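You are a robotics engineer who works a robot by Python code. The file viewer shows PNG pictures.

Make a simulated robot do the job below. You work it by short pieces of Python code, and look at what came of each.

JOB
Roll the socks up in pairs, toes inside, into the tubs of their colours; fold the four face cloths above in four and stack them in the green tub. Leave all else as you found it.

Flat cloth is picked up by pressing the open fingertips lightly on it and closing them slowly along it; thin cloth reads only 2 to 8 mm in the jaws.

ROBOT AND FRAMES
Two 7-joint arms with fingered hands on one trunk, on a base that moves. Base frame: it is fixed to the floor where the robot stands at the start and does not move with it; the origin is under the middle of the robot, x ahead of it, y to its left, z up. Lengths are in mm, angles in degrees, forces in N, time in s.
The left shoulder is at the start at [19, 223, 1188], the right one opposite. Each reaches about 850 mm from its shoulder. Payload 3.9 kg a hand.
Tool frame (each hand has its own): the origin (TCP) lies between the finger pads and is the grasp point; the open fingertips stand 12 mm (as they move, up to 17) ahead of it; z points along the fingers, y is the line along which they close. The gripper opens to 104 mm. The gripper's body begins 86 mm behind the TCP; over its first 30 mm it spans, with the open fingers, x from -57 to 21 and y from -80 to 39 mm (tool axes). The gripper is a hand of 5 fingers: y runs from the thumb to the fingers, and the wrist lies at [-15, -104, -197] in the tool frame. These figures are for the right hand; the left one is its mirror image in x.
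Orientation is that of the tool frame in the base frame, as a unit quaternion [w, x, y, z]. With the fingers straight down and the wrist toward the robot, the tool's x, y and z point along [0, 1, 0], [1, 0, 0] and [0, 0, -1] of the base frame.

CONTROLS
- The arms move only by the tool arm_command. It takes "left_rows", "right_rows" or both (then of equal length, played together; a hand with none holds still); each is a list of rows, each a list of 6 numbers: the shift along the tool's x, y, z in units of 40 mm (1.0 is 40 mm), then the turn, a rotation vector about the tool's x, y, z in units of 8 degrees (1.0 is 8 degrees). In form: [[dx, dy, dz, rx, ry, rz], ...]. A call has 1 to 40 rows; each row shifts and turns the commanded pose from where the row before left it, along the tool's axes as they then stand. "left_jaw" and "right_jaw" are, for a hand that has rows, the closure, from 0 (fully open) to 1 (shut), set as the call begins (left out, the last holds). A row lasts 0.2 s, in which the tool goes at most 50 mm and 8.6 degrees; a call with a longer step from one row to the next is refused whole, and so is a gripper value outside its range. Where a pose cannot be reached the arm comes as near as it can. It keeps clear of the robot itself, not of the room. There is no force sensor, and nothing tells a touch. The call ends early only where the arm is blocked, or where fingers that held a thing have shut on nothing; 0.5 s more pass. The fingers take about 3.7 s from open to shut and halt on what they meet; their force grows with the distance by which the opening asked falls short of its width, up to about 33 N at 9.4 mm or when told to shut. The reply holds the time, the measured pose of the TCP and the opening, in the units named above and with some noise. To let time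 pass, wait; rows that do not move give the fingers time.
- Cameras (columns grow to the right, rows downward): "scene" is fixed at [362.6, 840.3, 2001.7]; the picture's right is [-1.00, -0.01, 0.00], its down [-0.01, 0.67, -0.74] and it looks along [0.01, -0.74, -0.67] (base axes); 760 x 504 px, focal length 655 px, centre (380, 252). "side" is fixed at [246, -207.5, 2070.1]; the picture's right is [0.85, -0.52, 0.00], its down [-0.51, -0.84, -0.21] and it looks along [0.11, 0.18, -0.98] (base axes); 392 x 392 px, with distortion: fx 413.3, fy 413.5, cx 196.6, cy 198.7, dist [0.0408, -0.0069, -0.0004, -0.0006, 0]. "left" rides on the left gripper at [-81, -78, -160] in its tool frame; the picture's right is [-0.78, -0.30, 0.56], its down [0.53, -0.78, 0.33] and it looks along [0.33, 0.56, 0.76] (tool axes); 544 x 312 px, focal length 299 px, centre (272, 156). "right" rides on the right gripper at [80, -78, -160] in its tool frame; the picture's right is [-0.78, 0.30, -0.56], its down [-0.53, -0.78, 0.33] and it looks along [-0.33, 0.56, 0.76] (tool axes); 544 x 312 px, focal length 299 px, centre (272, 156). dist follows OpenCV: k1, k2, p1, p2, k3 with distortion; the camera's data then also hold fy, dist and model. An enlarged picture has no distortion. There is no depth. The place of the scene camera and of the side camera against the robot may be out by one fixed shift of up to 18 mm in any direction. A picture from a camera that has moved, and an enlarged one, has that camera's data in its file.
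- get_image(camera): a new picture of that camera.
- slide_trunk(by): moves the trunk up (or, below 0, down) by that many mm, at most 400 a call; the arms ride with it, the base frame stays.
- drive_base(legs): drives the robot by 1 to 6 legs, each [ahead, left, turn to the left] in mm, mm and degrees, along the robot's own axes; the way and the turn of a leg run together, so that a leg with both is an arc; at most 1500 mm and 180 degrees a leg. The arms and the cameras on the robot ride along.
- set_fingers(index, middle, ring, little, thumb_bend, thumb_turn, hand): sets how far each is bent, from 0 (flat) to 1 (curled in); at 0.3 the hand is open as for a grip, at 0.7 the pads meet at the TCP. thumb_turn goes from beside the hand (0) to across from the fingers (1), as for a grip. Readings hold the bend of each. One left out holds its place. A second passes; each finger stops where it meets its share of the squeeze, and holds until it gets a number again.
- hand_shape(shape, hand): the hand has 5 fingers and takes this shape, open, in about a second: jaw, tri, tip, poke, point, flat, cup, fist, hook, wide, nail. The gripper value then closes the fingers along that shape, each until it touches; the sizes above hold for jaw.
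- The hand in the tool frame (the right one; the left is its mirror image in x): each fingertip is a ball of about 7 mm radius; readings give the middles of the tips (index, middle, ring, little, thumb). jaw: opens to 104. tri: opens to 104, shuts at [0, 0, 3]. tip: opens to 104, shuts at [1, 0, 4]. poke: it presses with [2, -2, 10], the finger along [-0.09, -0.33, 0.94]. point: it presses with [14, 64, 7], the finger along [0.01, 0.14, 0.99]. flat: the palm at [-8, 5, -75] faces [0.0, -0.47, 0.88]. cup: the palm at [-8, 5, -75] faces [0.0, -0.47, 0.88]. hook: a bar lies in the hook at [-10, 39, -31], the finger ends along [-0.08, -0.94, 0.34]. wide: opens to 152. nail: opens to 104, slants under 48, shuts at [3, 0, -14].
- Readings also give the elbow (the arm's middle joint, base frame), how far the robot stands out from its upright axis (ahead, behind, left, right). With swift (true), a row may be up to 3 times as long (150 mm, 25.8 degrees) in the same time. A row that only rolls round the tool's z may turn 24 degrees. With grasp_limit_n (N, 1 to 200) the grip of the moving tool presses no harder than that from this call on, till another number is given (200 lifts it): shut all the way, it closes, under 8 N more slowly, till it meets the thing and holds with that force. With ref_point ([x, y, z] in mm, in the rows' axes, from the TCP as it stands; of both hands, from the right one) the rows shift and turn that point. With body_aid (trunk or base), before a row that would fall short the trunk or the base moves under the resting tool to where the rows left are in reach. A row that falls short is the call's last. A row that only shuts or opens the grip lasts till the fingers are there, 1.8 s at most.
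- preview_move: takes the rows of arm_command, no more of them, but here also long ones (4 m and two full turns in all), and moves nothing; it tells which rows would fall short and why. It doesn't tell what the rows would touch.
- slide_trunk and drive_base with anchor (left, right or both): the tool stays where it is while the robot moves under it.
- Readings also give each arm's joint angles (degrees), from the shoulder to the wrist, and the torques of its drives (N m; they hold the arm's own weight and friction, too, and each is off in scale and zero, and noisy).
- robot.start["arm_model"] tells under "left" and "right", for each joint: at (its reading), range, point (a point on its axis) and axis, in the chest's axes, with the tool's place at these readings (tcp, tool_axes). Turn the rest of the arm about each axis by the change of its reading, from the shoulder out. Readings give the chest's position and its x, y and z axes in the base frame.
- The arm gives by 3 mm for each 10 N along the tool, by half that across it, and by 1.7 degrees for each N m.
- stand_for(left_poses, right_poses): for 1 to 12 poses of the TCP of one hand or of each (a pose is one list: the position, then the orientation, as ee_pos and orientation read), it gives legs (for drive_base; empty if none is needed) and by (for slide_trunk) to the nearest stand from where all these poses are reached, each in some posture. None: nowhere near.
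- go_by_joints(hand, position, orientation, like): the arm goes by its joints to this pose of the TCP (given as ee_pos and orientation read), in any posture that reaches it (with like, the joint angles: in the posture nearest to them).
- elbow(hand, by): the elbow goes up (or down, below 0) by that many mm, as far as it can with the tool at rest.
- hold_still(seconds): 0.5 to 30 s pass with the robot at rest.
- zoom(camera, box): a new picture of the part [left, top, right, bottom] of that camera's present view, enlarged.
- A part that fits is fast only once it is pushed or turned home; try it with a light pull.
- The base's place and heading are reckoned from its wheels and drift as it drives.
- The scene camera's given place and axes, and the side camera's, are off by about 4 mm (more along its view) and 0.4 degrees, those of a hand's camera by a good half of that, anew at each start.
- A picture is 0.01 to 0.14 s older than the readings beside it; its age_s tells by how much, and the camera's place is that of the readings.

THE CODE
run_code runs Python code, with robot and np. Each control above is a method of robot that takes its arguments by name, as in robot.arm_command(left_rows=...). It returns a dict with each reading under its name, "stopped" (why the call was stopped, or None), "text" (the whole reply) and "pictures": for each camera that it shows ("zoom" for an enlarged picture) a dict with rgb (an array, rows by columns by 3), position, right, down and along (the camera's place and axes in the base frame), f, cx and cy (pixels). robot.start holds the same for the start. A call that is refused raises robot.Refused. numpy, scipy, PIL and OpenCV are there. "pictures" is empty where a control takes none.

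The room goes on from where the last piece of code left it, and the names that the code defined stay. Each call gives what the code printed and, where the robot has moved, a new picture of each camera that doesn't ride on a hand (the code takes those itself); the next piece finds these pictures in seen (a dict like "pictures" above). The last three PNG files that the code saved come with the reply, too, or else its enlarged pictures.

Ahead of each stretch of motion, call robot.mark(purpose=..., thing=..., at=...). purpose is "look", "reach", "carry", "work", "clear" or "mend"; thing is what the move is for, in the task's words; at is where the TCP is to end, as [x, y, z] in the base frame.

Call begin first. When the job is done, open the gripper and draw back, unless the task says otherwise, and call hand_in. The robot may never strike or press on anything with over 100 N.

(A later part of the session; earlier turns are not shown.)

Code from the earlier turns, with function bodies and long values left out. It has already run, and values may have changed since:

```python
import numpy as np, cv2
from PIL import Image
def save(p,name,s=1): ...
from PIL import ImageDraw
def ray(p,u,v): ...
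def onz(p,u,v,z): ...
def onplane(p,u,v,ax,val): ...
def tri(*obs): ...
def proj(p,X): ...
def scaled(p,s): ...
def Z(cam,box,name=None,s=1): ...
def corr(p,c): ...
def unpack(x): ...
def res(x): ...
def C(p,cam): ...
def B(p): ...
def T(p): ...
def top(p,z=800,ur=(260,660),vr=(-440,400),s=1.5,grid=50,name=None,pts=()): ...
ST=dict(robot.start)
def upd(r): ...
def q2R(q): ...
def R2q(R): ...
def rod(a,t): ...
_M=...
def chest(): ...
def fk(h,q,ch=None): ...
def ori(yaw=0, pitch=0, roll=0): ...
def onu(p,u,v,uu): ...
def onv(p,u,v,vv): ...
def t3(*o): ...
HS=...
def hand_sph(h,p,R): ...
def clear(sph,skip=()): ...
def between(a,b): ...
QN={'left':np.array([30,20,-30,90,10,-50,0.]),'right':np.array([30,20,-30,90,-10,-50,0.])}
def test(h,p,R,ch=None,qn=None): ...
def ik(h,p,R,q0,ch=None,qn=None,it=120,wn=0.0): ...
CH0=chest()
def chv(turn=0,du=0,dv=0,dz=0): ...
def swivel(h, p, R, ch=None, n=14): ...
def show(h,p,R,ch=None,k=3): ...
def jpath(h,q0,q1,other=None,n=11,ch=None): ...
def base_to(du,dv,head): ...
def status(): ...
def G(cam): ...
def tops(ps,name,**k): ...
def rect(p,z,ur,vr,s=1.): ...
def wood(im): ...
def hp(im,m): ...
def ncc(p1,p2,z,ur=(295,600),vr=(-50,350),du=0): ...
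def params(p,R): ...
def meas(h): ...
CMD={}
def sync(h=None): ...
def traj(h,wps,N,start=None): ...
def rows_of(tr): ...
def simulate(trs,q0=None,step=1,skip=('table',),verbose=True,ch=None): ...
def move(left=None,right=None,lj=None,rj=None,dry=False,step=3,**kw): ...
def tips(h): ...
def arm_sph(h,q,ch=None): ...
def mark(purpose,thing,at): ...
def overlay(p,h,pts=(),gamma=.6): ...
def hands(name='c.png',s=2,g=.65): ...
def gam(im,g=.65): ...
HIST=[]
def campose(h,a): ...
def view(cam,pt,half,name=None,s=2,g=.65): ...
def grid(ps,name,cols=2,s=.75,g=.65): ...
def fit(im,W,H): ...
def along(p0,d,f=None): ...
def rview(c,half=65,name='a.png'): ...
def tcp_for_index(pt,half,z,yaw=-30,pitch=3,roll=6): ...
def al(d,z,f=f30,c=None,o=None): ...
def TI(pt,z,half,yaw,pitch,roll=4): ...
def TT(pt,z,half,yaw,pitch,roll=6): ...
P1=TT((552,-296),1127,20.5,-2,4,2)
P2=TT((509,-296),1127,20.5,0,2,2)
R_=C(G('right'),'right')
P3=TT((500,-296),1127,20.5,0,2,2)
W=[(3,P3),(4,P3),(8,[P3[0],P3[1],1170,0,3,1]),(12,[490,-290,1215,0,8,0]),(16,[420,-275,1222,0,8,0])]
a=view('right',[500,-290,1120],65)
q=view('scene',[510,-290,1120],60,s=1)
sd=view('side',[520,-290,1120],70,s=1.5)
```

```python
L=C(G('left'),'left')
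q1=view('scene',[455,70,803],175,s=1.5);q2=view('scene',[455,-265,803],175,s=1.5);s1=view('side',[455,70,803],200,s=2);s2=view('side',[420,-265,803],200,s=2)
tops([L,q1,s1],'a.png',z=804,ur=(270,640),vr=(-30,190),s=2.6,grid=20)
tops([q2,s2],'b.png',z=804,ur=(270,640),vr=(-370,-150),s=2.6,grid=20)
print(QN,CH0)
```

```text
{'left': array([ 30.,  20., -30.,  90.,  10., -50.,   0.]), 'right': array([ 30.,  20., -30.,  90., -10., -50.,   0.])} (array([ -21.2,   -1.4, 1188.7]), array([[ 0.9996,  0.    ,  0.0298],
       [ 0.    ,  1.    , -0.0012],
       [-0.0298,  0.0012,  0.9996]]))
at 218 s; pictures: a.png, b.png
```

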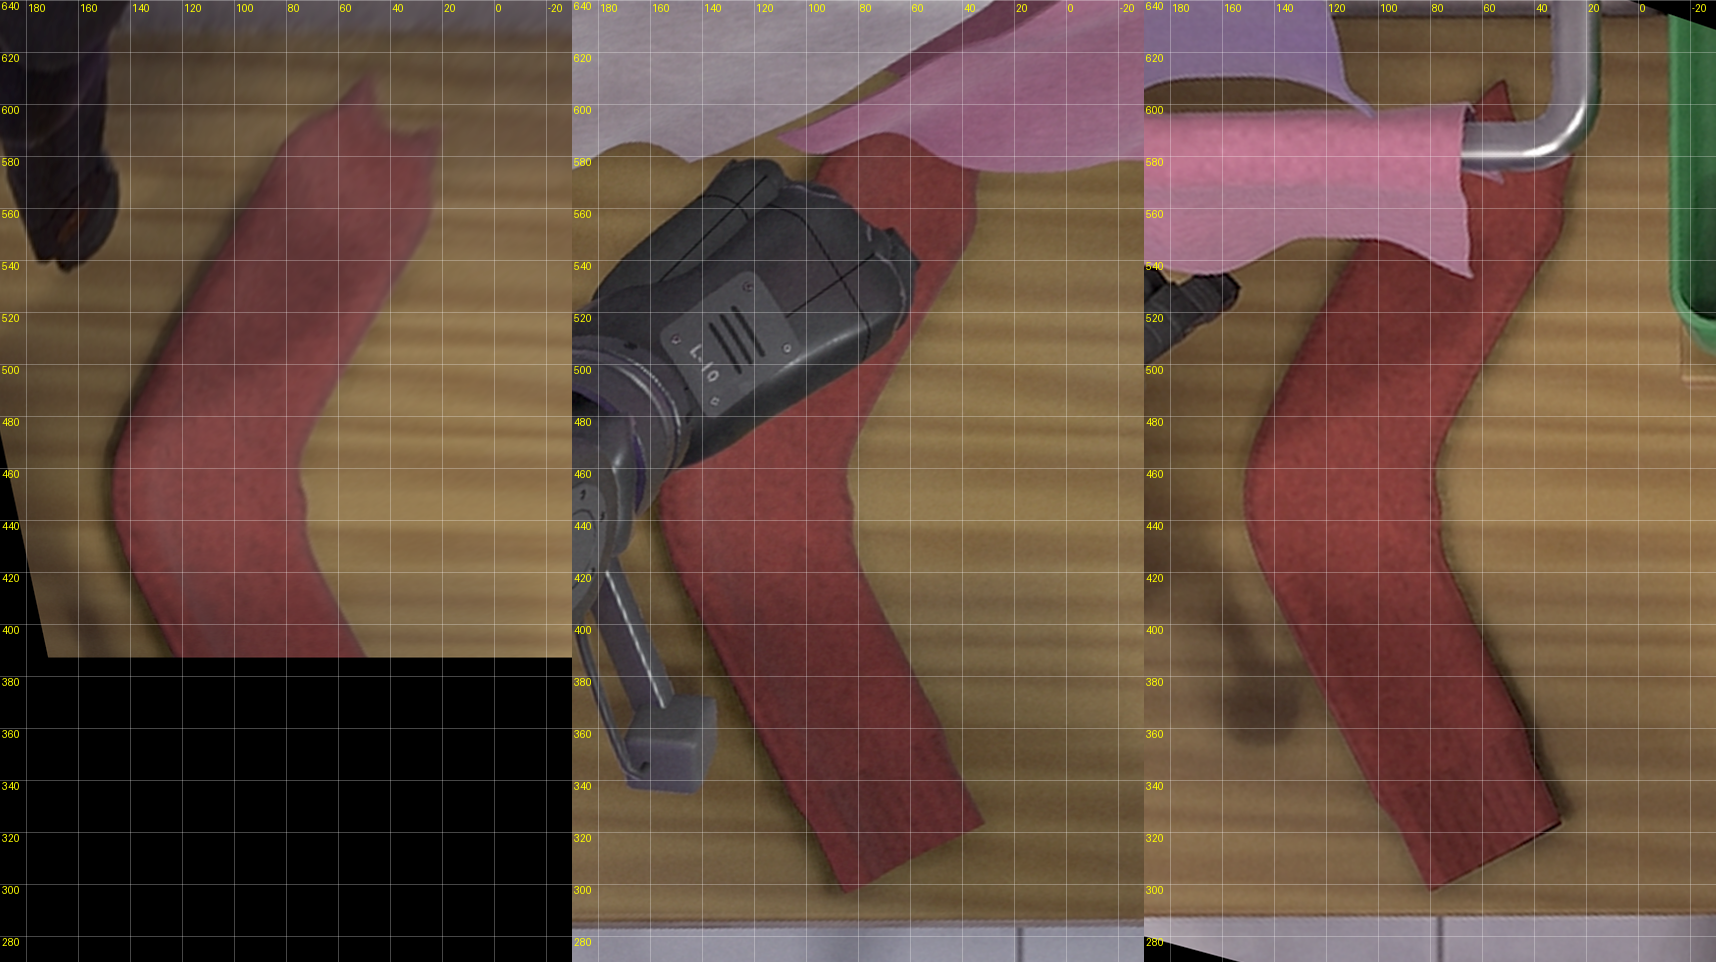

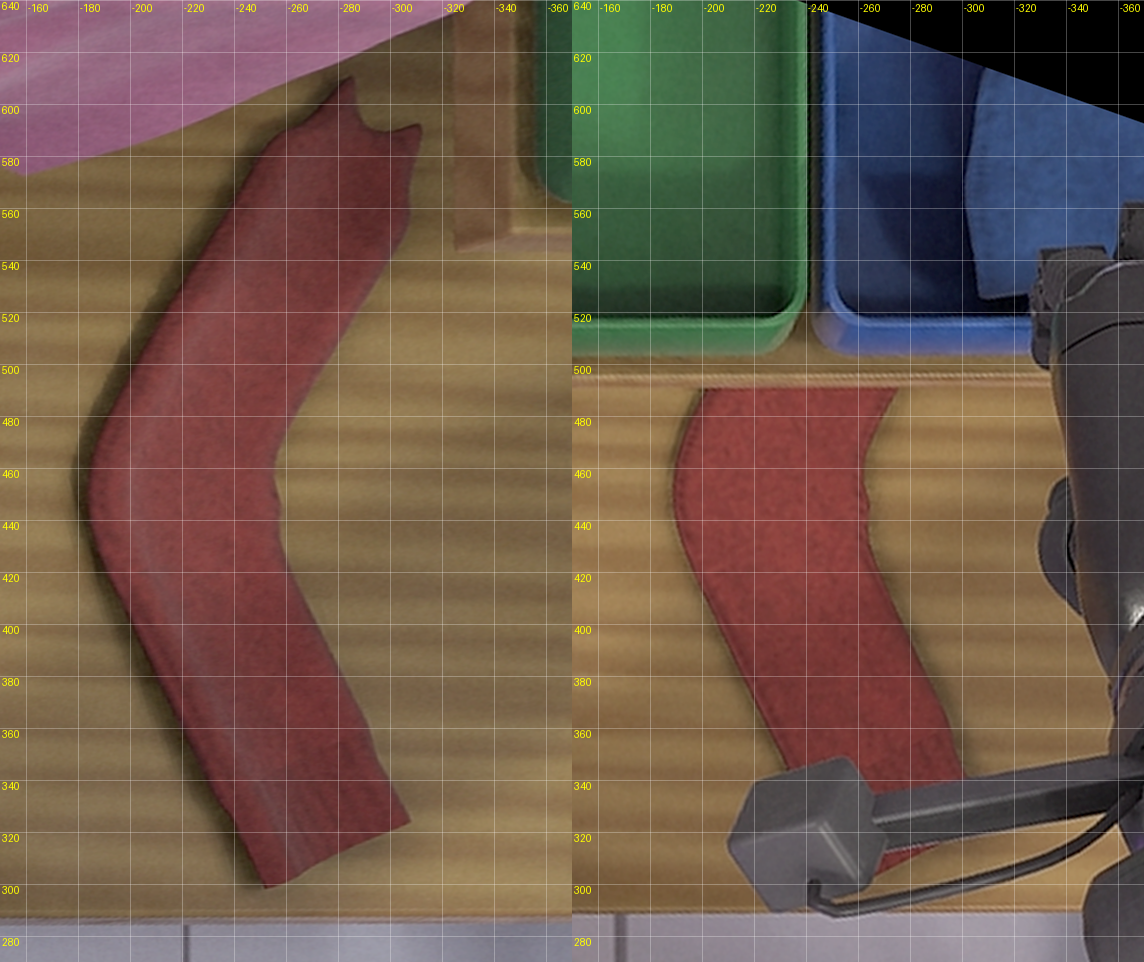

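```python
def lab(p,t):
    q=dict(p);im=Image.fromarray(p['rgb']);ImageDraw.Draw(im).text((10,10),t,fill=(255,255,0),font_size=40);q['rgb']=np.array(im);return q
grid([lab(h[1],str(h[0])) for h in HIST[:9]],'a.png',cols=3,s=.55)
grid([lab(h[1],str(h[0])) for h in HIST[9:18]],'b.png',cols=3,s=.55)
grid([lab(h[2],str(h[0])) for h in HIST[0:18]],'c.png',cols=4,s=.42)
```

```text
at 218 s; pictures: a.png, b.png, c.png
```

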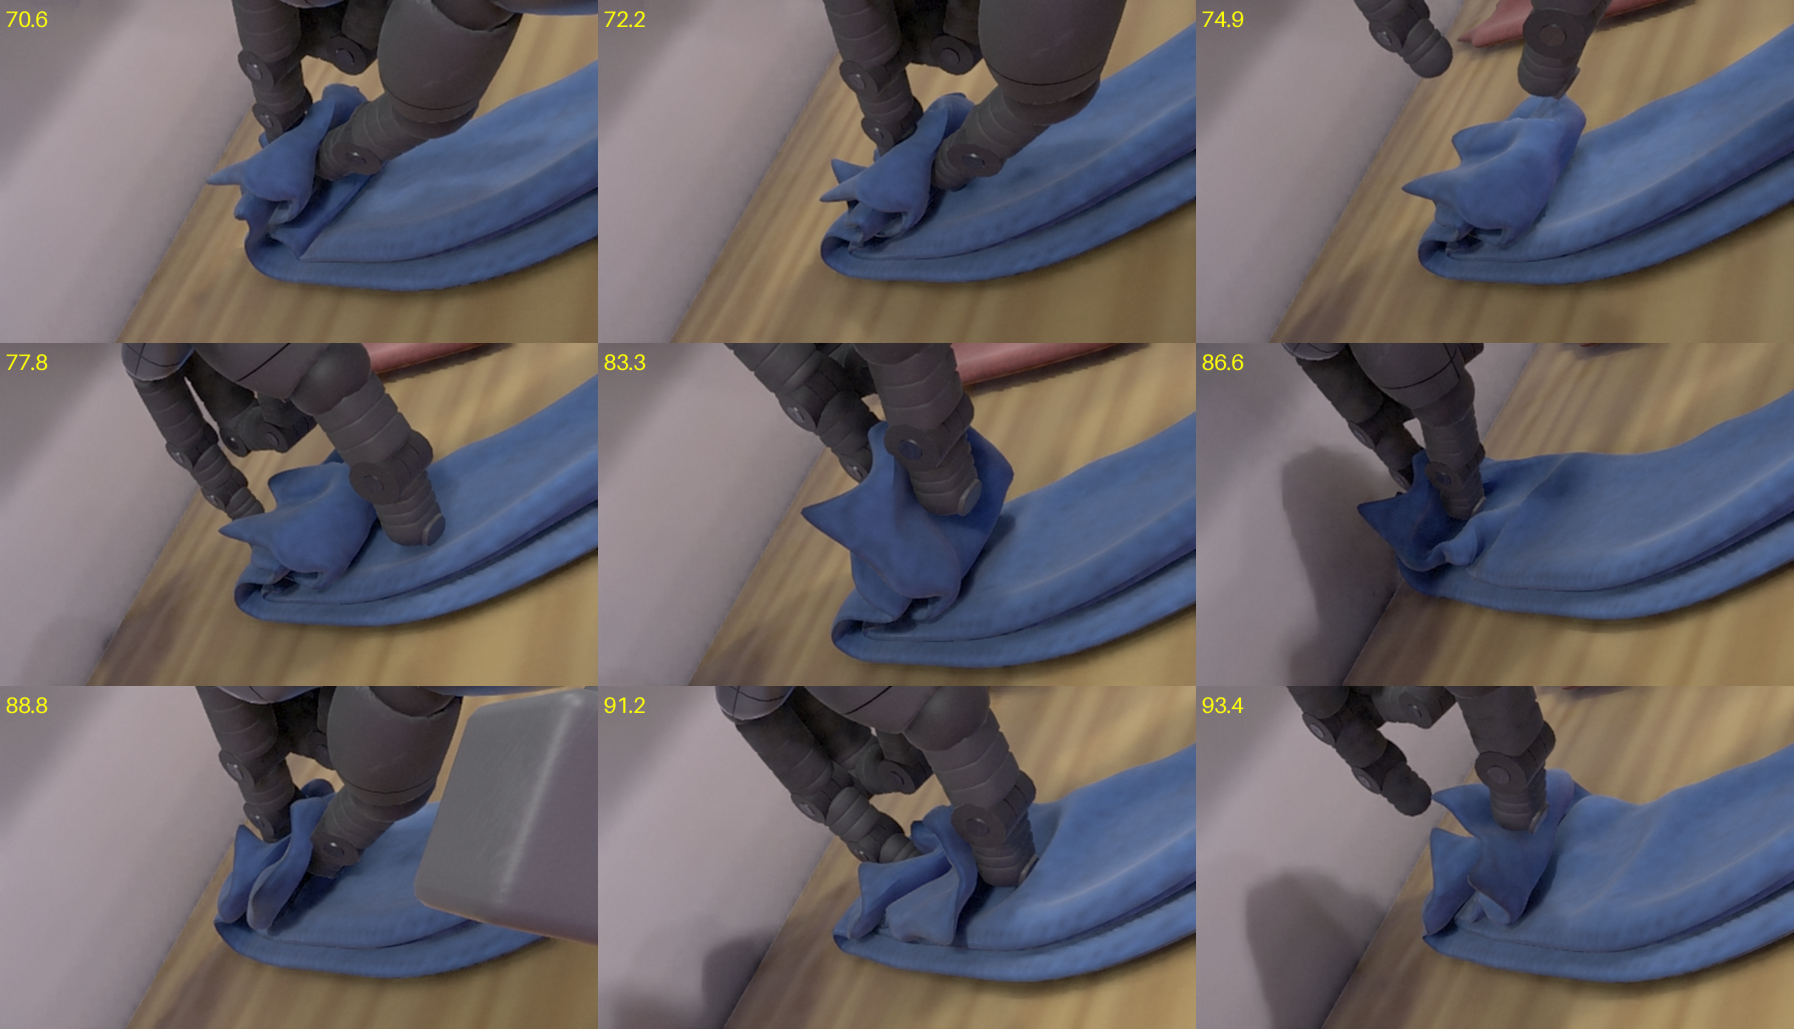

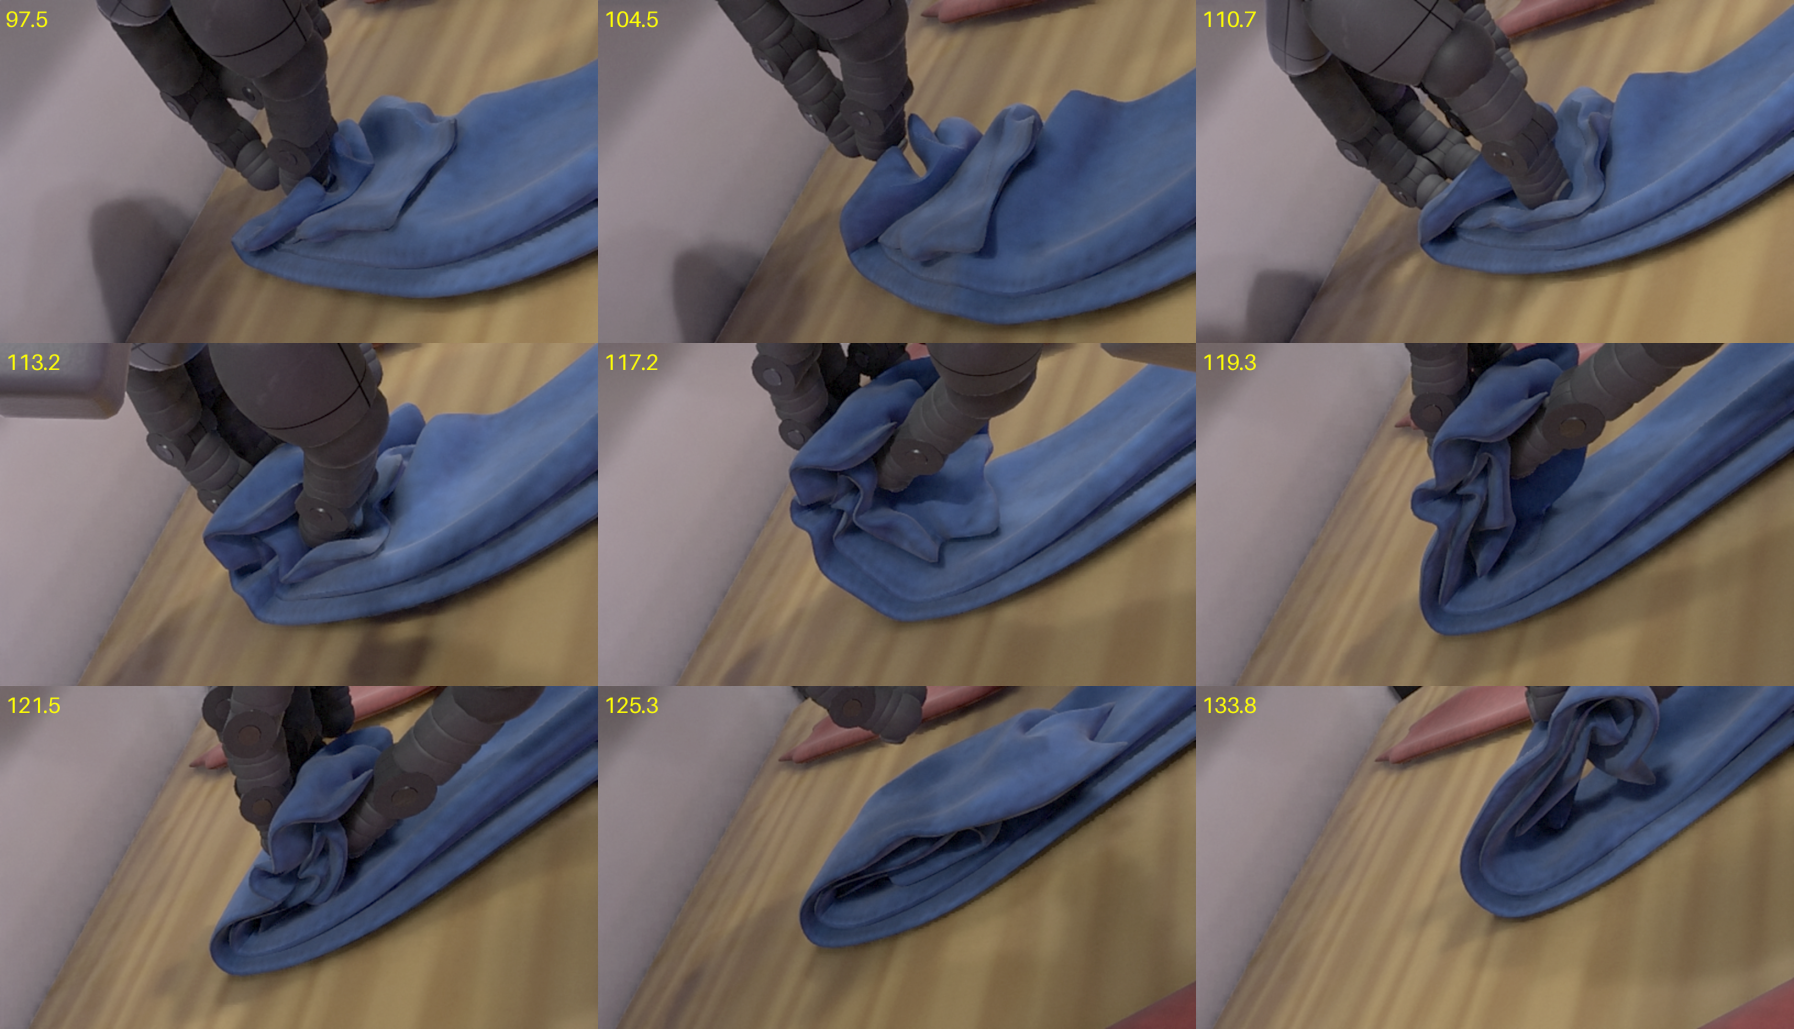

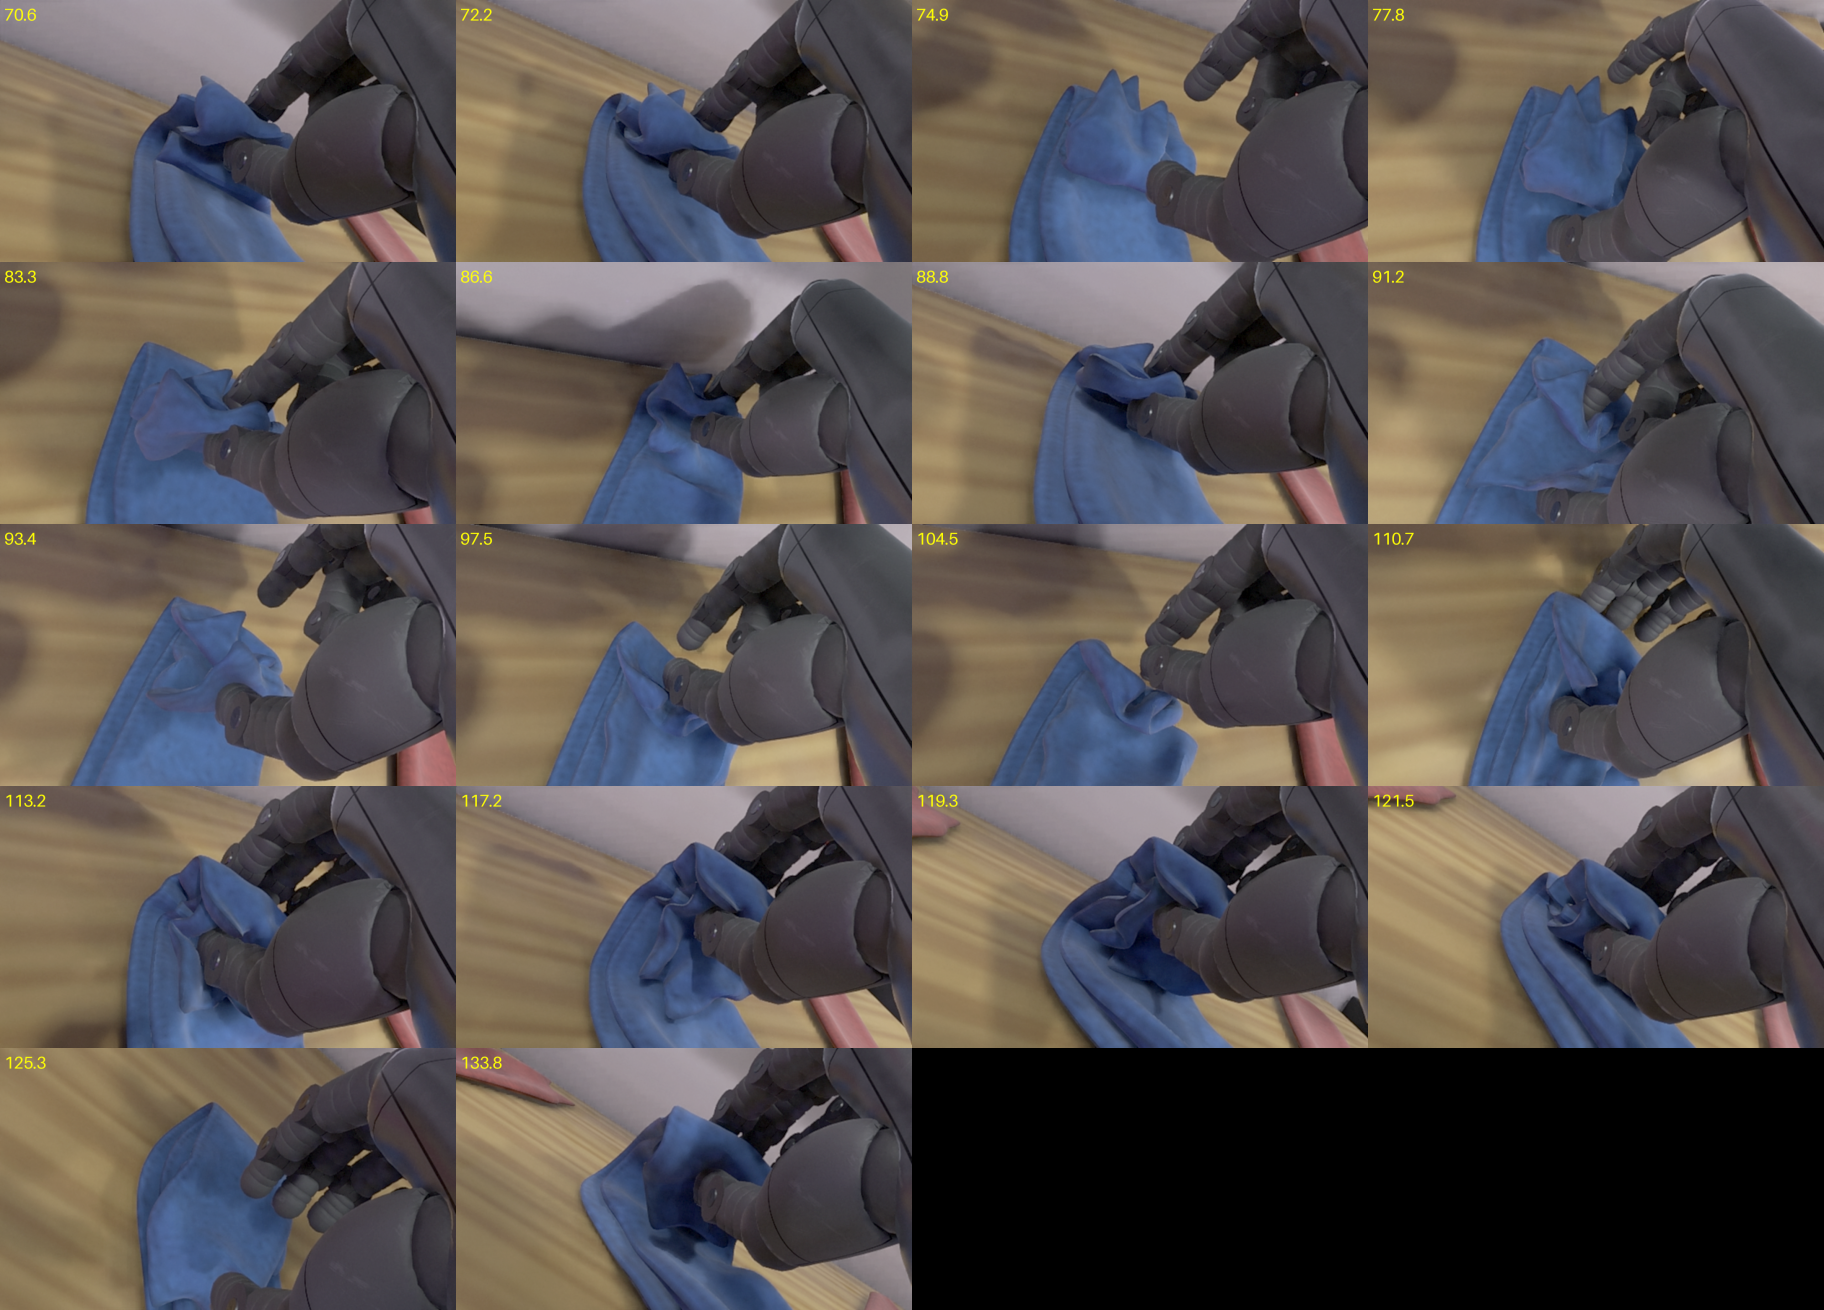

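```python
def best(h,pose,ch,skip=('table',),seeds=None):
    out=[]
    for j in (seeds or [(20,20,-30),(40,30,-50),(50,50,-60),(70,0,-100),(70,30,-90),(60,-15,-90),(20,45,0)]):
        q,e=ik(h,B(pose[:3]),ori(*pose[3:]),[*j,90,0,-60,0],ch,it=50)
        if e<1.5 and q[5]<0:
            s=arm_sph(h,q,ch);c=clear(s,skip)
            rg=_M[h]['rg'];m=min((q-rg[:,0]).min(),(rg[:,1]-q).min())
            out.append((min(c[0][0],60)+min(m,15)*2-0.05*(fk(h,q,ch)[2][3][2]-900),q,s,c,m))
    return max(out,key=lambda o:o[0]) if out else None
import time
t0=time.time()
for turn,du,dv in[(-15,-35,18),(-15,-35,-60),(-25,-35,18),(-25,-35,-40),(-30,-35,-20),(-35,-35,18),(-15,-35,-120),(-25,-35,-100)]:
    ch=chv(turn,du,dv)
    print('--- base',turn,du,dv)
    for nm,d in(('pick',0),('place',-340)):
        r=best('right',[570,58+d,812,64,1,-35],ch);l=best('left',[330,58+d,812,-65,1,30],ch)
        print(nm,'R',None if r is None else (r[1].round(),r[3][0]),'L',None if l is None else (l[1].round(),l[3][0]),between(l[2],r[2]) if r and l else '')
print(time.time()-t0)
print([ (k,ST[k]) for k in ST if 'stand' in k or 'out' in k])
```

```text
--- base -15 -35 18
pick R (array([ 43.,   2., -48.,  71.,  14., -52., -27.]), (22, 'wall', 'lit')) L (array([ 10.,  22., -46., 126.,   5., -70., -20.]), (102, 'ltable', 'elb')) (2, 'kn', 'cam')
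place R (array([ 37.,  43., -39.,  80.,  63., -40., -61.]), (22, 'wall', 'lit')) L None 
--- base -15 -35 -60
pick R (array([ 52.,  -6., -61.,  58.,  13., -48., -12.]), (22, 'wall', 'lit')) L (array([  5.,  35., -37., 130.,  16., -63., -23.]), (136, 'ltable', 'fore')) (2, 'kn', 'cam')
place R (array([ 37.,  36., -40.,  84.,  47., -44., -48.]), (22, 'wall', 'lit')) L (array([ 43., -11., -84.,  86.,   1., -75.,  17.]), (101, 'rtable', 'fm')) (2, 'kn', 'cam')
--- base -25 -35 18
pick R (array([ 53.,  -6., -65.,  58.,  23., -44., -22.]), (22, 'wall', 'lit')) L (array([  2.,  27., -39., 131.,   0., -71., -15.]), (82, 'ltable', 'elb')) (2, 'kn', 'cam')
place R (array([ 47.,  30., -47.,  68.,  65., -42., -69.]), (22, 'wall', 'lit')) L (array([ 50., -17., -86.,  73.,   3., -74.,  27.]), (101, 'rtable', 'fm')) (2, 'kn', 'cam')
--- base -25 -35 -40
pick R (array([ 64., -13., -85.,  47.,  30., -37.,  -6.]), (22, 'wall', 'lit')) L (array([ -5.,  36., -30., 135.,   8., -64., -16.]), (114, 'ltable', 'elb')) (2, 'kn', 'cam')
place R (array([ 46.,  25., -48.,  72.,  54., -43., -59.]), (22, 'wall', 'lit')) L (array([ 39.,  -8., -76.,  88.,  -5., -78.,  17.]), (101, 'rtable', 'fm')) (2, 'kn', 'cam')
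--- base -30 -35 -20
pick R (array([ 63., -17., -84.,  44.,  34., -35., -13.]), (22, 'wall', 'lit')) L (array([ -8.,  35., -29., 137.,   3., -66., -13.]), (97, 'ltable', 'elb')) (2, 'kn', 'cam')
place R (array([ 51.,  21., -51.,  64.,  61., -42., -67.]), (22, 'wall', 'lit')) L (array([ 40.,  -8., -75.,  86.,  -6., -80.,  19.]), (101, 'rtable', 'fm')) (2, 'kn', 'cam')
--- base -35 -35 18
pick R (array([ 64., -17., -87.,  43.,  41., -32., -19.]), (22, 'wall', 'lit')) L (array([ -8.,  31., -31., 137.,  -4., -70.,  -9.]), (69, 'ltable', 'elb')) (2, 'kn', 'cam')
place R (array([ 55.,  16., -52.,  53.,  70., -42., -80.]), (22, 'wall', 'lit')) L (array([ 51.,  -8., -83.,  80.,   3., -80.,  31.]), (101, 'rtable', 'fm')) (2, 'kn', 'cam')
--- base -15 -35 -120
pick R (array([ 65., -15., -85.,  41.,  25., -40.,   4.]), (22, 'wall', 'lit')) L (array([ -0.,  45., -29., 131.,  25., -55., -25.]), (170, 'ltable', 'fore')) (2, 'kn', 'cam')
place R (array([ 38.,  28., -41.,  85.,  37., -47., -41.]), (22, 'wall', 'lit')) L (array([ 20.,  -8., -62.,  99., -13., -74., -10.]), (101, 'rtable', 'fm')) (2, 'kn', 'cam')
--- base -25 -35 -100
pick R None L (array([-14.,  46., -19., 136.,  16., -55., -17.]), (154, 'ltable', 'fore')) 
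place R (array([ 46.,  19., -48.,  73.,  44., -45., -50.]), (22, 'wall', 'lit')) L (array([ 19.,  -6., -58., 101., -16., -77.,  -5.]), (101, 'rtable', 'fm')) (2, 'kn', 'cam')
0.6982526779174805
[('stands out', [570.0, 370.0, 540.0, 580.0]), ("left joints allow a turn about the tool's z of", [160.0, 0.0]), ("right joints allow a turn about the tool's z of", [140.0, -150.0])]
at 218 s; pictures: none, as the robot has not moved
```

```python
ch=chv(-15,-35,-60)
for ry,rr in[(62,-15),(62,-22),(62,-30),(50,-20)]:
  for ly,lr in[(-65,30),(-65,42),(-85,40)]:
    s='R%d,%d L%d,%d '%(ry,rr,ly,lr)
    for nm,d in(('pick',0),('place',-340)):
        r=best('right',[573,51+d,811,ry,1,rr],ch,skip=('table','wall'));l=best('left',[324,57+d,811,ly,1,lr],ch)
        s+=' | '+nm+' '+(str(r[3][0]) if r else 'R none')+(' m%.0f'%l[4] if l else ' L none')+(str(between(l[2],r[2])) if r and l else '')
    print(s)
try: print(HS)
except Exception as e: print(e)
```

```text
R62,-15 L-65,30  | pick (-4, 'lowcloth', 'wrist') m13(64, 'kn', 'cam') | place (27, 'shelf', 'wrist') m11(64, 'kn', 'cam')
R62,-15 L-65,42  | pick (-4, 'lowcloth', 'wrist') m13(75, 'lit', 'cam') | place (27, 'shelf', 'wrist') m9(75, 'lit', 'cam')
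R62,-15 L-85,40  | pick (-4, 'lowcloth', 'wrist') m15(81, 'kn', 'cam') | place (27, 'shelf', 'wrist') m17(81, 'kn', 'cam')
R62,-22 L-65,30  | pick (-4, 'lowcloth', 'wrist') m13(42, 'kn', 'cam') | place (33, 'shelf', 'wrist') m11(42, 'kn', 'cam')
R62,-22 L-65,42  | pick (-4, 'lowcloth', 'wrist') m13(56, 'lit', 'cam') | place (33, 'shelf', 'wrist') m9(56, 'lit', 'cam')
R62,-22 L-85,40  | pick (-4, 'lowcloth', 'wrist') m15(61, 'kn', 'cam') | place (33, 'shelf', 'wrist') m17(61, 'kn', 'cam')
R62,-30 L-65,30  | pick (12, 'lowcloth', 'wrist') m13(21, 'kn', 'cam') | place (43, 'shelf', 'wrist') m11(21, 'kn', 'cam')
R62,-30 L-65,42  | pick (12, 'lowcloth', 'wrist') m13(35, 'lit', 'cam') | place (43, 'shelf', 'wrist') m9(35, 'lit', 'cam')
R62,-30 L-85,40  | pick (12, 'lowcloth', 'wrist') m15(40, 'kn', 'cam') | place (43, 'shelf', 'wrist') m17(40, 'kn', 'cam')
R50,-20 L-65,30  | pick (-9, 'lowcloth', 'wrist') m13(54, 'kn', 'cam') | place (31, 'shelf', 'wrist') m11(54, 'kn', 'cam')
R50,-20 L-65,42  | pick (-9, 'lowcloth', 'wrist') m13(70, 'kn', 'cam') | place (31, 'shelf', 'wrist') m9(59, 'kn', 'fore')
R50,-20 L-85,40  | pick (-9, 'lowcloth', 'wrist') m15(72, 'kn', 'cam') | place (31, 'shelf', 'wrist') m17(62, 'kn', 'fore')
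[[  10.   20.  -70.   18.]
 [ -15.   20.  -70.   18.]
 [ -42.   18.  -72.   18.]
 [   3.  -20. -105.   24.]
 [ -36.  -20. -105.   24.]
 [ -15.  -45. -130.   36.]
 [ -15.  -70. -154.   38.]
 [ -15. -104. -197.   44.]
 [  86.  -88. -172.   23.]
 [  45.  -80. -165.   13.]
 [   5.  -50.  -75.   18.]
 [   0.  -55.  -35.   11.]
 [   6.   48.  -35.   11.]
 [ -28.   48.  -38.   11.]
 [ -43.   48.  -45.   10.]]
at 218 s; pictures: none, as the robot has not moved
```

```python
leg=base_to(-35,-60,-15);print(leg)
mark('reach','red socks',[573,51,811])
upd(robot.drive_base(legs=[leg]))
upd(robot.hand_shape(shape='tip',hand='right'))
sync('left');sync('right');status();print(CMD)
L=C(G('left'),'left');s1=view('side',[455,70,803],200,s=2);R_=C(G('right'),'right')
tops([L,s1],'a.png',z=804,ur=(270,640),vr=(-30,190),s=2.6,grid=20)
WL=[(5,[440,75,905,-70,22,20]),(11,[335,60,880,-83,6,38]),(15,[324,57,835,-85,1,42])]
WR=[(5,[375,-325,1190,5,5,0]),(12,[375,-250,1010,25,8,-10]),(18,[450,-120,890,48,10,-28]),(24,[550,25,850,60,4,-37]),(27,[573,51,832,62,1,-36])]
_=move(left=WL,right=WR,dry=True,step=2)
```

```text
[-0.8459765140915745, -78.20321512257105, -0.09999999999999964]
left tcp [500.7  87.5 872.5] gap 45.4 q [ 42  50 -56  93 111 -22 -60] elb [ 135.  407. 1025.] [(41, 'lowcloth', 'heel'), (62, 'table', 'thm'), (71, 'tray', 'fore')]
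right tcp [ 420.4 -353.1 1219.9] gap 95.5 q [  89   59  -41  114   71 -103   42] elb [ 170. -553. 1193.] [(94, 'tubs', 'fm'), (155, 'shelf', 'fm'), (157, 'wall', 'fm')]
t 220.3 base [-32.8 -57.3] -15.2 chest z 1188.3 stopped None
{'left': array([500.65279822,  87.51037442, 872.5       , -57.93263784,
        33.06740391,   5.87058001]), 'right': array([ 4.20369964e+02, -3.53090121e+02,  1.21990000e+03, -1.83746203e-02,
        7.93771607e+00,  3.58791248e-03])}
max step 35.3 5.1
 0 l [ 42  50 -57  93 111 -22 -60] e0 [(41, 'lowcloth', 'heel'), (71, 'tray', 'fore')] | r [  88   59  -41  113   71 -103   42] e0 [(93, 'tubs', 'fm'), (154, 'shelf', 'fm')] | (509, 'fm', 'fm')
 2 l [ 47  54 -63  99 102 -19 -50] e0 [(32, 'lowcloth', 'palm'), (92, 'tray', 'fore')] | r [  88   60  -41  116   73 -104   44] e0 [(86, 'tubs', 'fm'), (147, 'shelf', 'fm')] | (488, 'fm', 'fm')
 4 l [ 54  59 -72 109  77 -20 -28] e0 [(25, 'lowcloth', 'kn'), (122, 'tray', 'fore')] | r [  86   61  -39  121   77 -104   46] e0 [(75, 'tubs', 'fm'), (133, 'shelf', 'fm')] | (446, 'fm', 'fm')
 6 l [ 52  60 -70 118  58 -25 -16] e0 [(49, 'lowcloth', 'lit'), (129, 'shelf', 'lit')] | r [  83   62  -40  125   76 -101   47] e0 [(56, 'tubs', 'fm'), (111, 'shelf', 'fm')] | (409, 'fm', 'fm')
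 8 l [ 46  62 -68 128  41 -32 -10] e0 [(94, 'lowcloth', 'lit'), (131, 'shelf', 'lit')] | r [ 76  64 -42 131  71 -94  45] e0 [(21, 'tubs', 'fm'), (65, 'shelf', 'fm')] | (356, 'lit', 'fm')
10 l [ 40  62 -68 135  27 -38  -8] e0 [(136, 'tray', 'fore'), (139, 'lowcloth', 'lit')] | r [ 67  64 -47 136  61 -86  44] e0 [(16, 'tubs', 'lit'), (17, 'shelf', 'fm')] | (300, 'lit', 'fm')
12 l [ 37  61 -70 136  19 -41  -9] e0 [(131, 'tray', 'fore'), (163, 'lowcloth', 'lit')] | r [ 60  61 -54 139  48 -80  42] e0 [(12, 'shelf', 'lit'), (27, 'tubs', 'lit')] | (252, 'lit', 'fm')
14 l [ 33  58 -71 134  11 -41 -10] e0 [(121, 'tray', 'fore'), (156, 'ltable', 'fore')] | r [ 56  54 -61 136  34 -77  38] e0 [(33, 'shelf', 'kn'), (50, 'tubs', 'kn')] | (208, 'lit', 'fm')
16 l [ 32  58 -71 133  10 -41 -10] e0 [(120, 'tray', 'fore'), (153, 'ltable', 'fore')] | r [ 54  45 -69 128  21 -73  32] e0 [(54, 'shelf', 'kn'), (72, 'tubs', 'palm')] | (155, 'lit', 'kn')
18 l [ 32  58 -71 133  10 -41 -10] e0 [(120, 'tray', 'fore'), (153, 'ltable', 'fore')] | r [ 54  36 -73 118  14 -68  27] e0 [(63, 'shelf', 'palm'), (75, 'bracket', 'palm')] | (115, 'kn', 'cam')
20 l [ 32  58 -71 133  10 -41 -10] e0 [(120, 'tray', 'fore'), (153, 'ltable', 'fore')] | r [ 56  26 -77 106  12 -64  23] e0 [(66, 'shelf', 'heel'), (69, 'bracket', 'palm')] | (59, 'kn', 'cam')
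22 l [ 32  58 -71 133  10 -41 -10] e0 [(120, 'tray', 'fore'), (153, 'ltable', 'fore')] | r [ 60  15 -79  91  12 -59  18] e0 [(40, 'lowcloth', 'palm'), (52, 'shelf', 'wrist')] | (11, 'kn', 'cam')
24 l [ 32  58 -71 133  10 -41 -10] e0 [(120, 'tray', 'fore'), (153, 'ltable', 'fore')] | r [ 62   7 -81  77  15 -54  13] e0 [(28, 'lowcloth', 'heel'), (39, 'shelf', 'wrist')] | (7, 'kn', 'cam')
26 l [ 32  58 -71 133  10 -41 -10] e0 [(120, 'tray', 'fore'), (153, 'ltable', 'fore')] | r [ 64   0 -82  65  20 -49   8] e0 [(20, 'lowcloth', 'flange'), (23, 'wall', 'lit')] | (27, 'kn', 'cam')
27 l [ 32  58 -71 133  10 -41 -10] e0 [(120, 'tray', 'fore'), (153, 'ltable', 'fore')] | r [ 64  -1 -82  62  22 -48   6] e0 [(19, 'wall', 'lit'), (20, 'lowcloth', 'wrist')] | (32, 'kn', 'cam')
every row is in reach
left fingertips at the last pose, as now bent (base frame): [[325.0, -61.0, 832.0], [303.0, -21.0, 876.0], [310.0, -19.0, 893.0], [315.0, -19.0, 905.0], [335.0, -1.0, 832.0]]
right fingertips at the last pose, as now bent (base frame): [[605.0, -65.0, 830.0], [549.0, -93.0, 874.0], [553.0, -101.0, 890.0], [555.0, -106.0, 901.0], [527.0, -146.0, 830.0]]
at 220 s; pictures: scene, side, a.png
```

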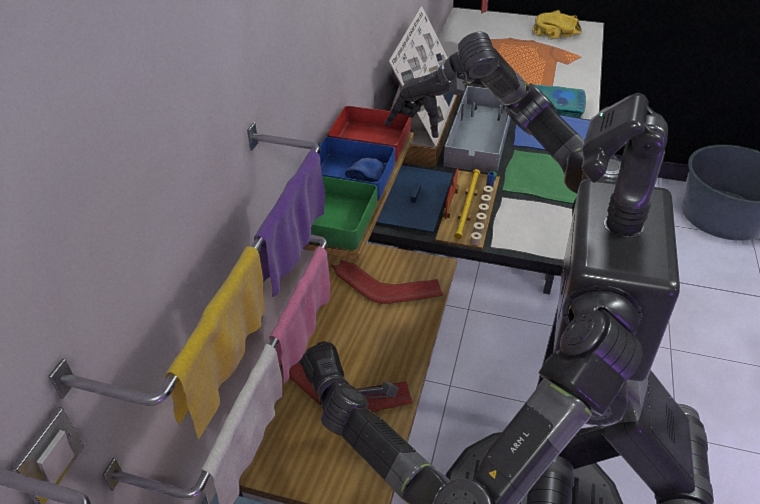

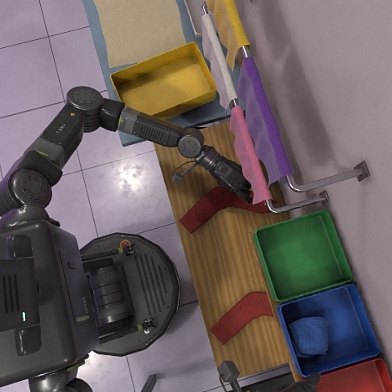

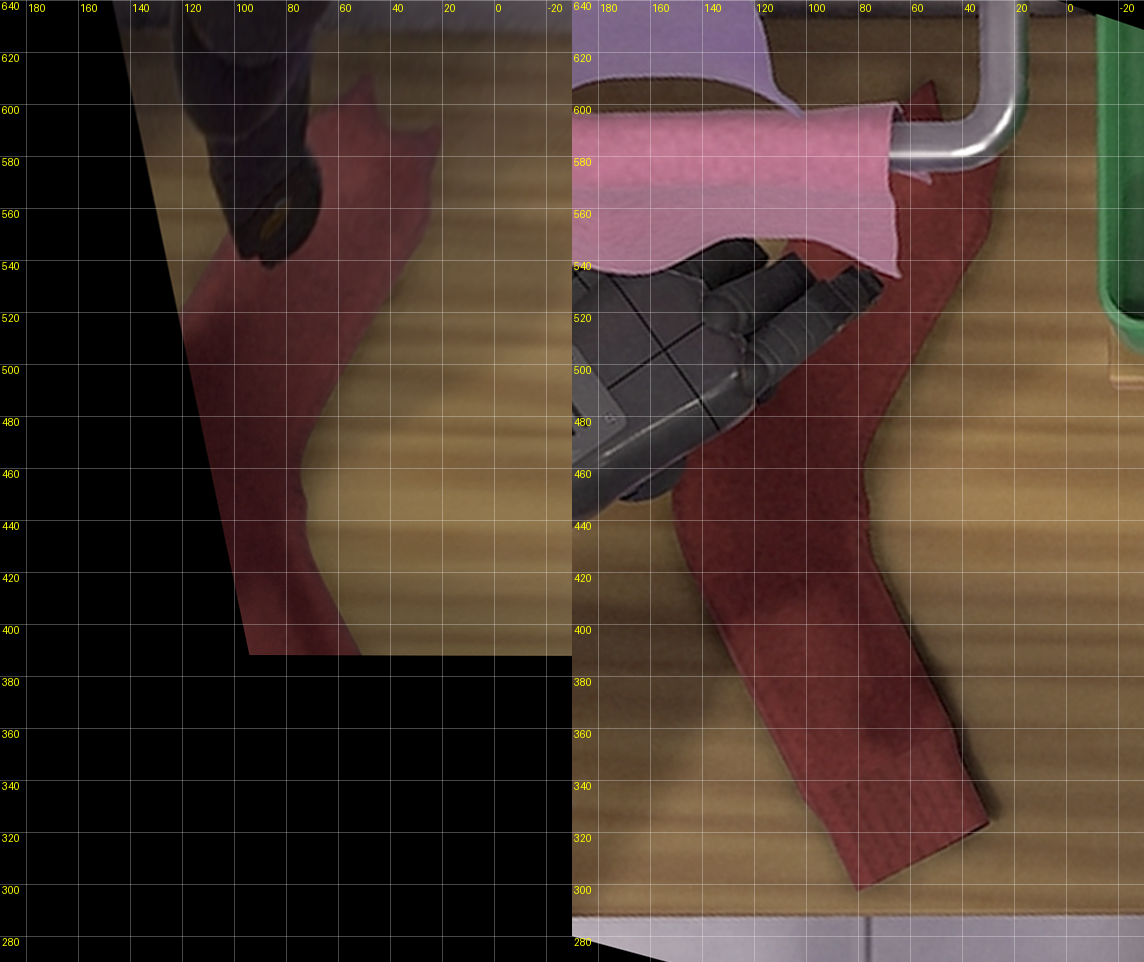

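```python
WL=[(6,[440,80,895,-70,22,20]),(14,[335,68,870,-83,6,38]),(22,[324,57,832,-85,1,42])]
WR=[(5,[368,-335,1190,5,2,0]),(12,[366,-275,1005,25,5,-8]),(18,[470,-170,880,48,12,-22]),(24,[568,-20,848,60,4,-35]),(28,[573,51,832,62,1,-36])]
_=move(left=WL,right=WR,dry=True,step=2)
```

```text
max step 36.7 4.9
 0 l [ 42  50 -57  93 111 -22 -60] e0 [(41, 'lowcloth', 'heel'), (71, 'tray', 'fore')] | r [  88   59  -41  113   71 -103   42] e0 [(93, 'tubs', 'fm'), (154, 'shelf', 'fm')] | (509, 'fm', 'fm')
 2 l [ 45  53 -61  97 105 -20 -54] e0 [(36, 'lowcloth', 'palm'), (84, 'tray', 'fore')] | r [  88   60  -41  116   74 -105   43] e0 [(86, 'tubs', 'fm'), (147, 'shelf', 'fm')] | (495, 'fm', 'fm')
 4 l [ 51  57 -70 105  88 -18 -38] e0 [(33, 'lowcloth', 'kn'), (109, 'tray', 'fore')] | r [  87   62  -39  120   79 -106   45] e0 [(75, 'tubs', 'fm'), (132, 'shelf', 'fm')] | (464, 'fm', 'fm')
 6 l [ 52  60 -71 113  69 -21 -24] e0 [(41, 'lowcloth', 'kn'), (121, 'tray', 'fore')] | r [  83   63  -39  123   80 -103   45] e0 [(57, 'tubs', 'fm'), (110, 'shelf', 'fm')] | (430, 'fm', 'fm')
 8 l [ 48  61 -69 120  54 -26 -17] e0 [(66, 'lowcloth', 'lit'), (124, 'tray', 'fore')] | r [ 75  66 -41 129  75 -94  43] e0 [(25, 'tubs', 'fm'), (64, 'shelf', 'fm')] | (382, 'fm', 'fm')
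10 l [ 43  63 -67 127  41 -30 -12] e0 [(101, 'lowcloth', 'lit'), (128, 'tray', 'fore')] | r [ 65  68 -45 135  66 -84  41] e0 [(20, 'shelf', 'fm'), (21, 'tubs', 'lit')] | (328, 'lit', 'fm')
12 l [ 38  63 -66 133  30 -34 -10] e0 [(132, 'tray', 'fore'), (136, 'lowcloth', 'lit')] | r [ 58  67 -50 138  54 -76  38] e0 [(20, 'shelf', 'lit'), (37, 'tubs', 'lit')] | (279, 'lit', 'fm')
14 l [ 35  62 -67 135  23 -37 -10] e0 [(133, 'tray', 'fore'), (157, 'lowcloth', 'lit')] | r [ 52  62 -56 135  41 -69  34] e0 [(37, 'shelf', 'kn'), (56, 'tubs', 'kn')] | (235, 'lit', 'fm')
16 l [ 33  61 -67 135  18 -39 -11] e0 [(129, 'tray', 'fore'), (167, 'ltable', 'fore')] | r [ 49  53 -62 125  30 -60  26] e0 [(51, 'shelf', 'palm'), (70, 'tubs', 'palm')] | (196, 'lit', 'kn')
18 l [ 31  59 -68 134  14 -40 -11] e0 [(124, 'tray', 'fore'), (159, 'ltable', 'fore')] | r [ 49  44 -66 114  24 -54  20] e0 [(58, 'shelf', 'heel'), (78, 'tubs', 'heel')] | (162, 'lit', 'cam')
20 l [ 30  58 -69 133  11 -40 -12] e0 [(121, 'tray', 'fore'), (153, 'ltable', 'fore')] | r [ 53  34 -69 103  22 -53  14] e0 [(49, 'shelf', 'wrist'), (64, 'tubs', 'wrist')] | (108, 'lit', 'cam')
22 l [ 29  57 -69 133  10 -40 -12] e0 [(119, 'tray', 'fore'), (150, 'ltable', 'fore')] | r [ 57  22 -73  90  20 -52   9] e0 [(28, 'shelf', 'wrist'), (41, 'bracket', 'wrist')] | (59, 'lit', 'cam')
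24 l [ 29  57 -69 133  10 -40 -12] e0 [(119, 'tray', 'fore'), (150, 'ltable', 'fore')] | r [ 60  12 -76  78  20 -51   6] e0 [(23, 'wall', 'lit'), (24, 'shelf', 'wrist')] | (32, 'lit', 'cam')
26 l [ 29  57 -69 133  10 -40 -12] e0 [(119, 'tray', 'fore'), (150, 'ltable', 'fore')] | r [ 61   4 -77  69  20 -50   4] e0 [(18, 'lowcloth', 'flange'), (20, 'wall', 'lit')] | (26, 'lit', 'cam')
28 l [ 29  57 -69 133  10 -40 -12] e0 [(119, 'tray', 'fore'), (150, 'ltable', 'fore')] | r [ 62  -1 -78  62  20 -49   3] e0 [(19, 'wall', 'lit'), (20, 'lowcloth', 'wrist')] | (32, 'kn', 'cam')
every row is in reach
left fingertips at the last pose, as now bent (base frame): [[325.0, -61.0, 829.0], [303.0, -22.0, 873.0], [310.0, -20.0, 890.0], [315.0, -19.0, 902.0], [335.0, -1.0, 829.0]]
right fingertips at the last pose, as now bent (base frame): [[605.0, -64.0, 831.0], [549.0, -92.0, 874.0], [553.0, -100.0, 890.0], [555.0, -106.0, 901.0], [527.0, -145.0, 830.0]]
at 220 s; pictures: scene, side
```

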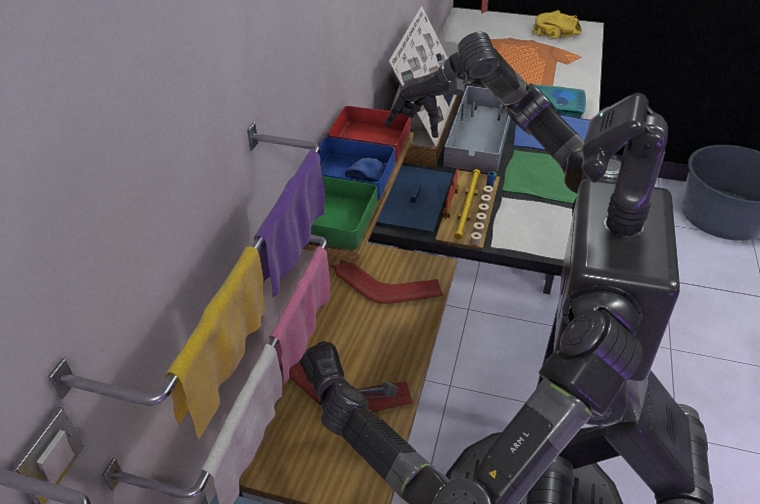

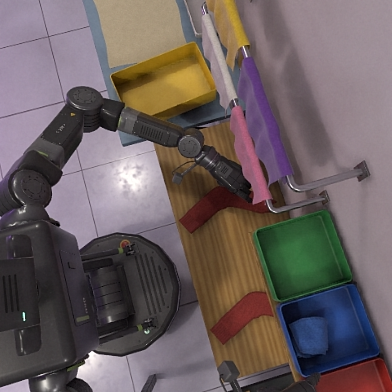

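```python
mark('reach','red socks',[573,51,811])
move(left=WL,right=WR,lj=0.65,rj=0.69,grasp_limit_n=7)
print(tips('left'),tips('right'))
a=view('left',[330,57,805],60);b=view('right',[573,51,805],60)
grid([a,b],'a.png',cols=1,s=1)
im1=top(a,z=804,ur=(280,400),vr=(0,120),s=5,grid=20,pts=[tips('left')[0],tips('left')[4]]);im2=top(b,z=804,ur=(510,630),vr=(0,120),s=5,grid=20,pts=[tips('right')[0],tips('right')[4]])
save(np.hstack([np.array(im1),np.array(im2)]),'b.png')
```

```text
left at [324.   57.6 831.7 -84.8   1.1  41.8] off [-0.   0.6 -0.3  0.2  0.1 -0.2] gap 37.2 elb [  77.  431. 1017.]
right at [573.4  51.3 833.1  62.    1.1 -36.1] off [ 0.4  0.3  1.1 -0.   0.1 -0.1] gap 32.4 elb [ 277. -256. 1037.]
[[328.4  32.3 829.5]
 [298.8  60.7 872.9]
 [304.6  63.2 888.2]
 [308.9  66.  900.8]
 [323.1  83.7 829.4]] [[585.9  71.7 829.9]
 [553.6  55.9 875.6]
 [559.1  50.1 891.9]
 [562.4  46.8 904.8]
 [563.5  28.8 830.4]]
at 227 s; pictures: scene, side, a.png, b.png
```

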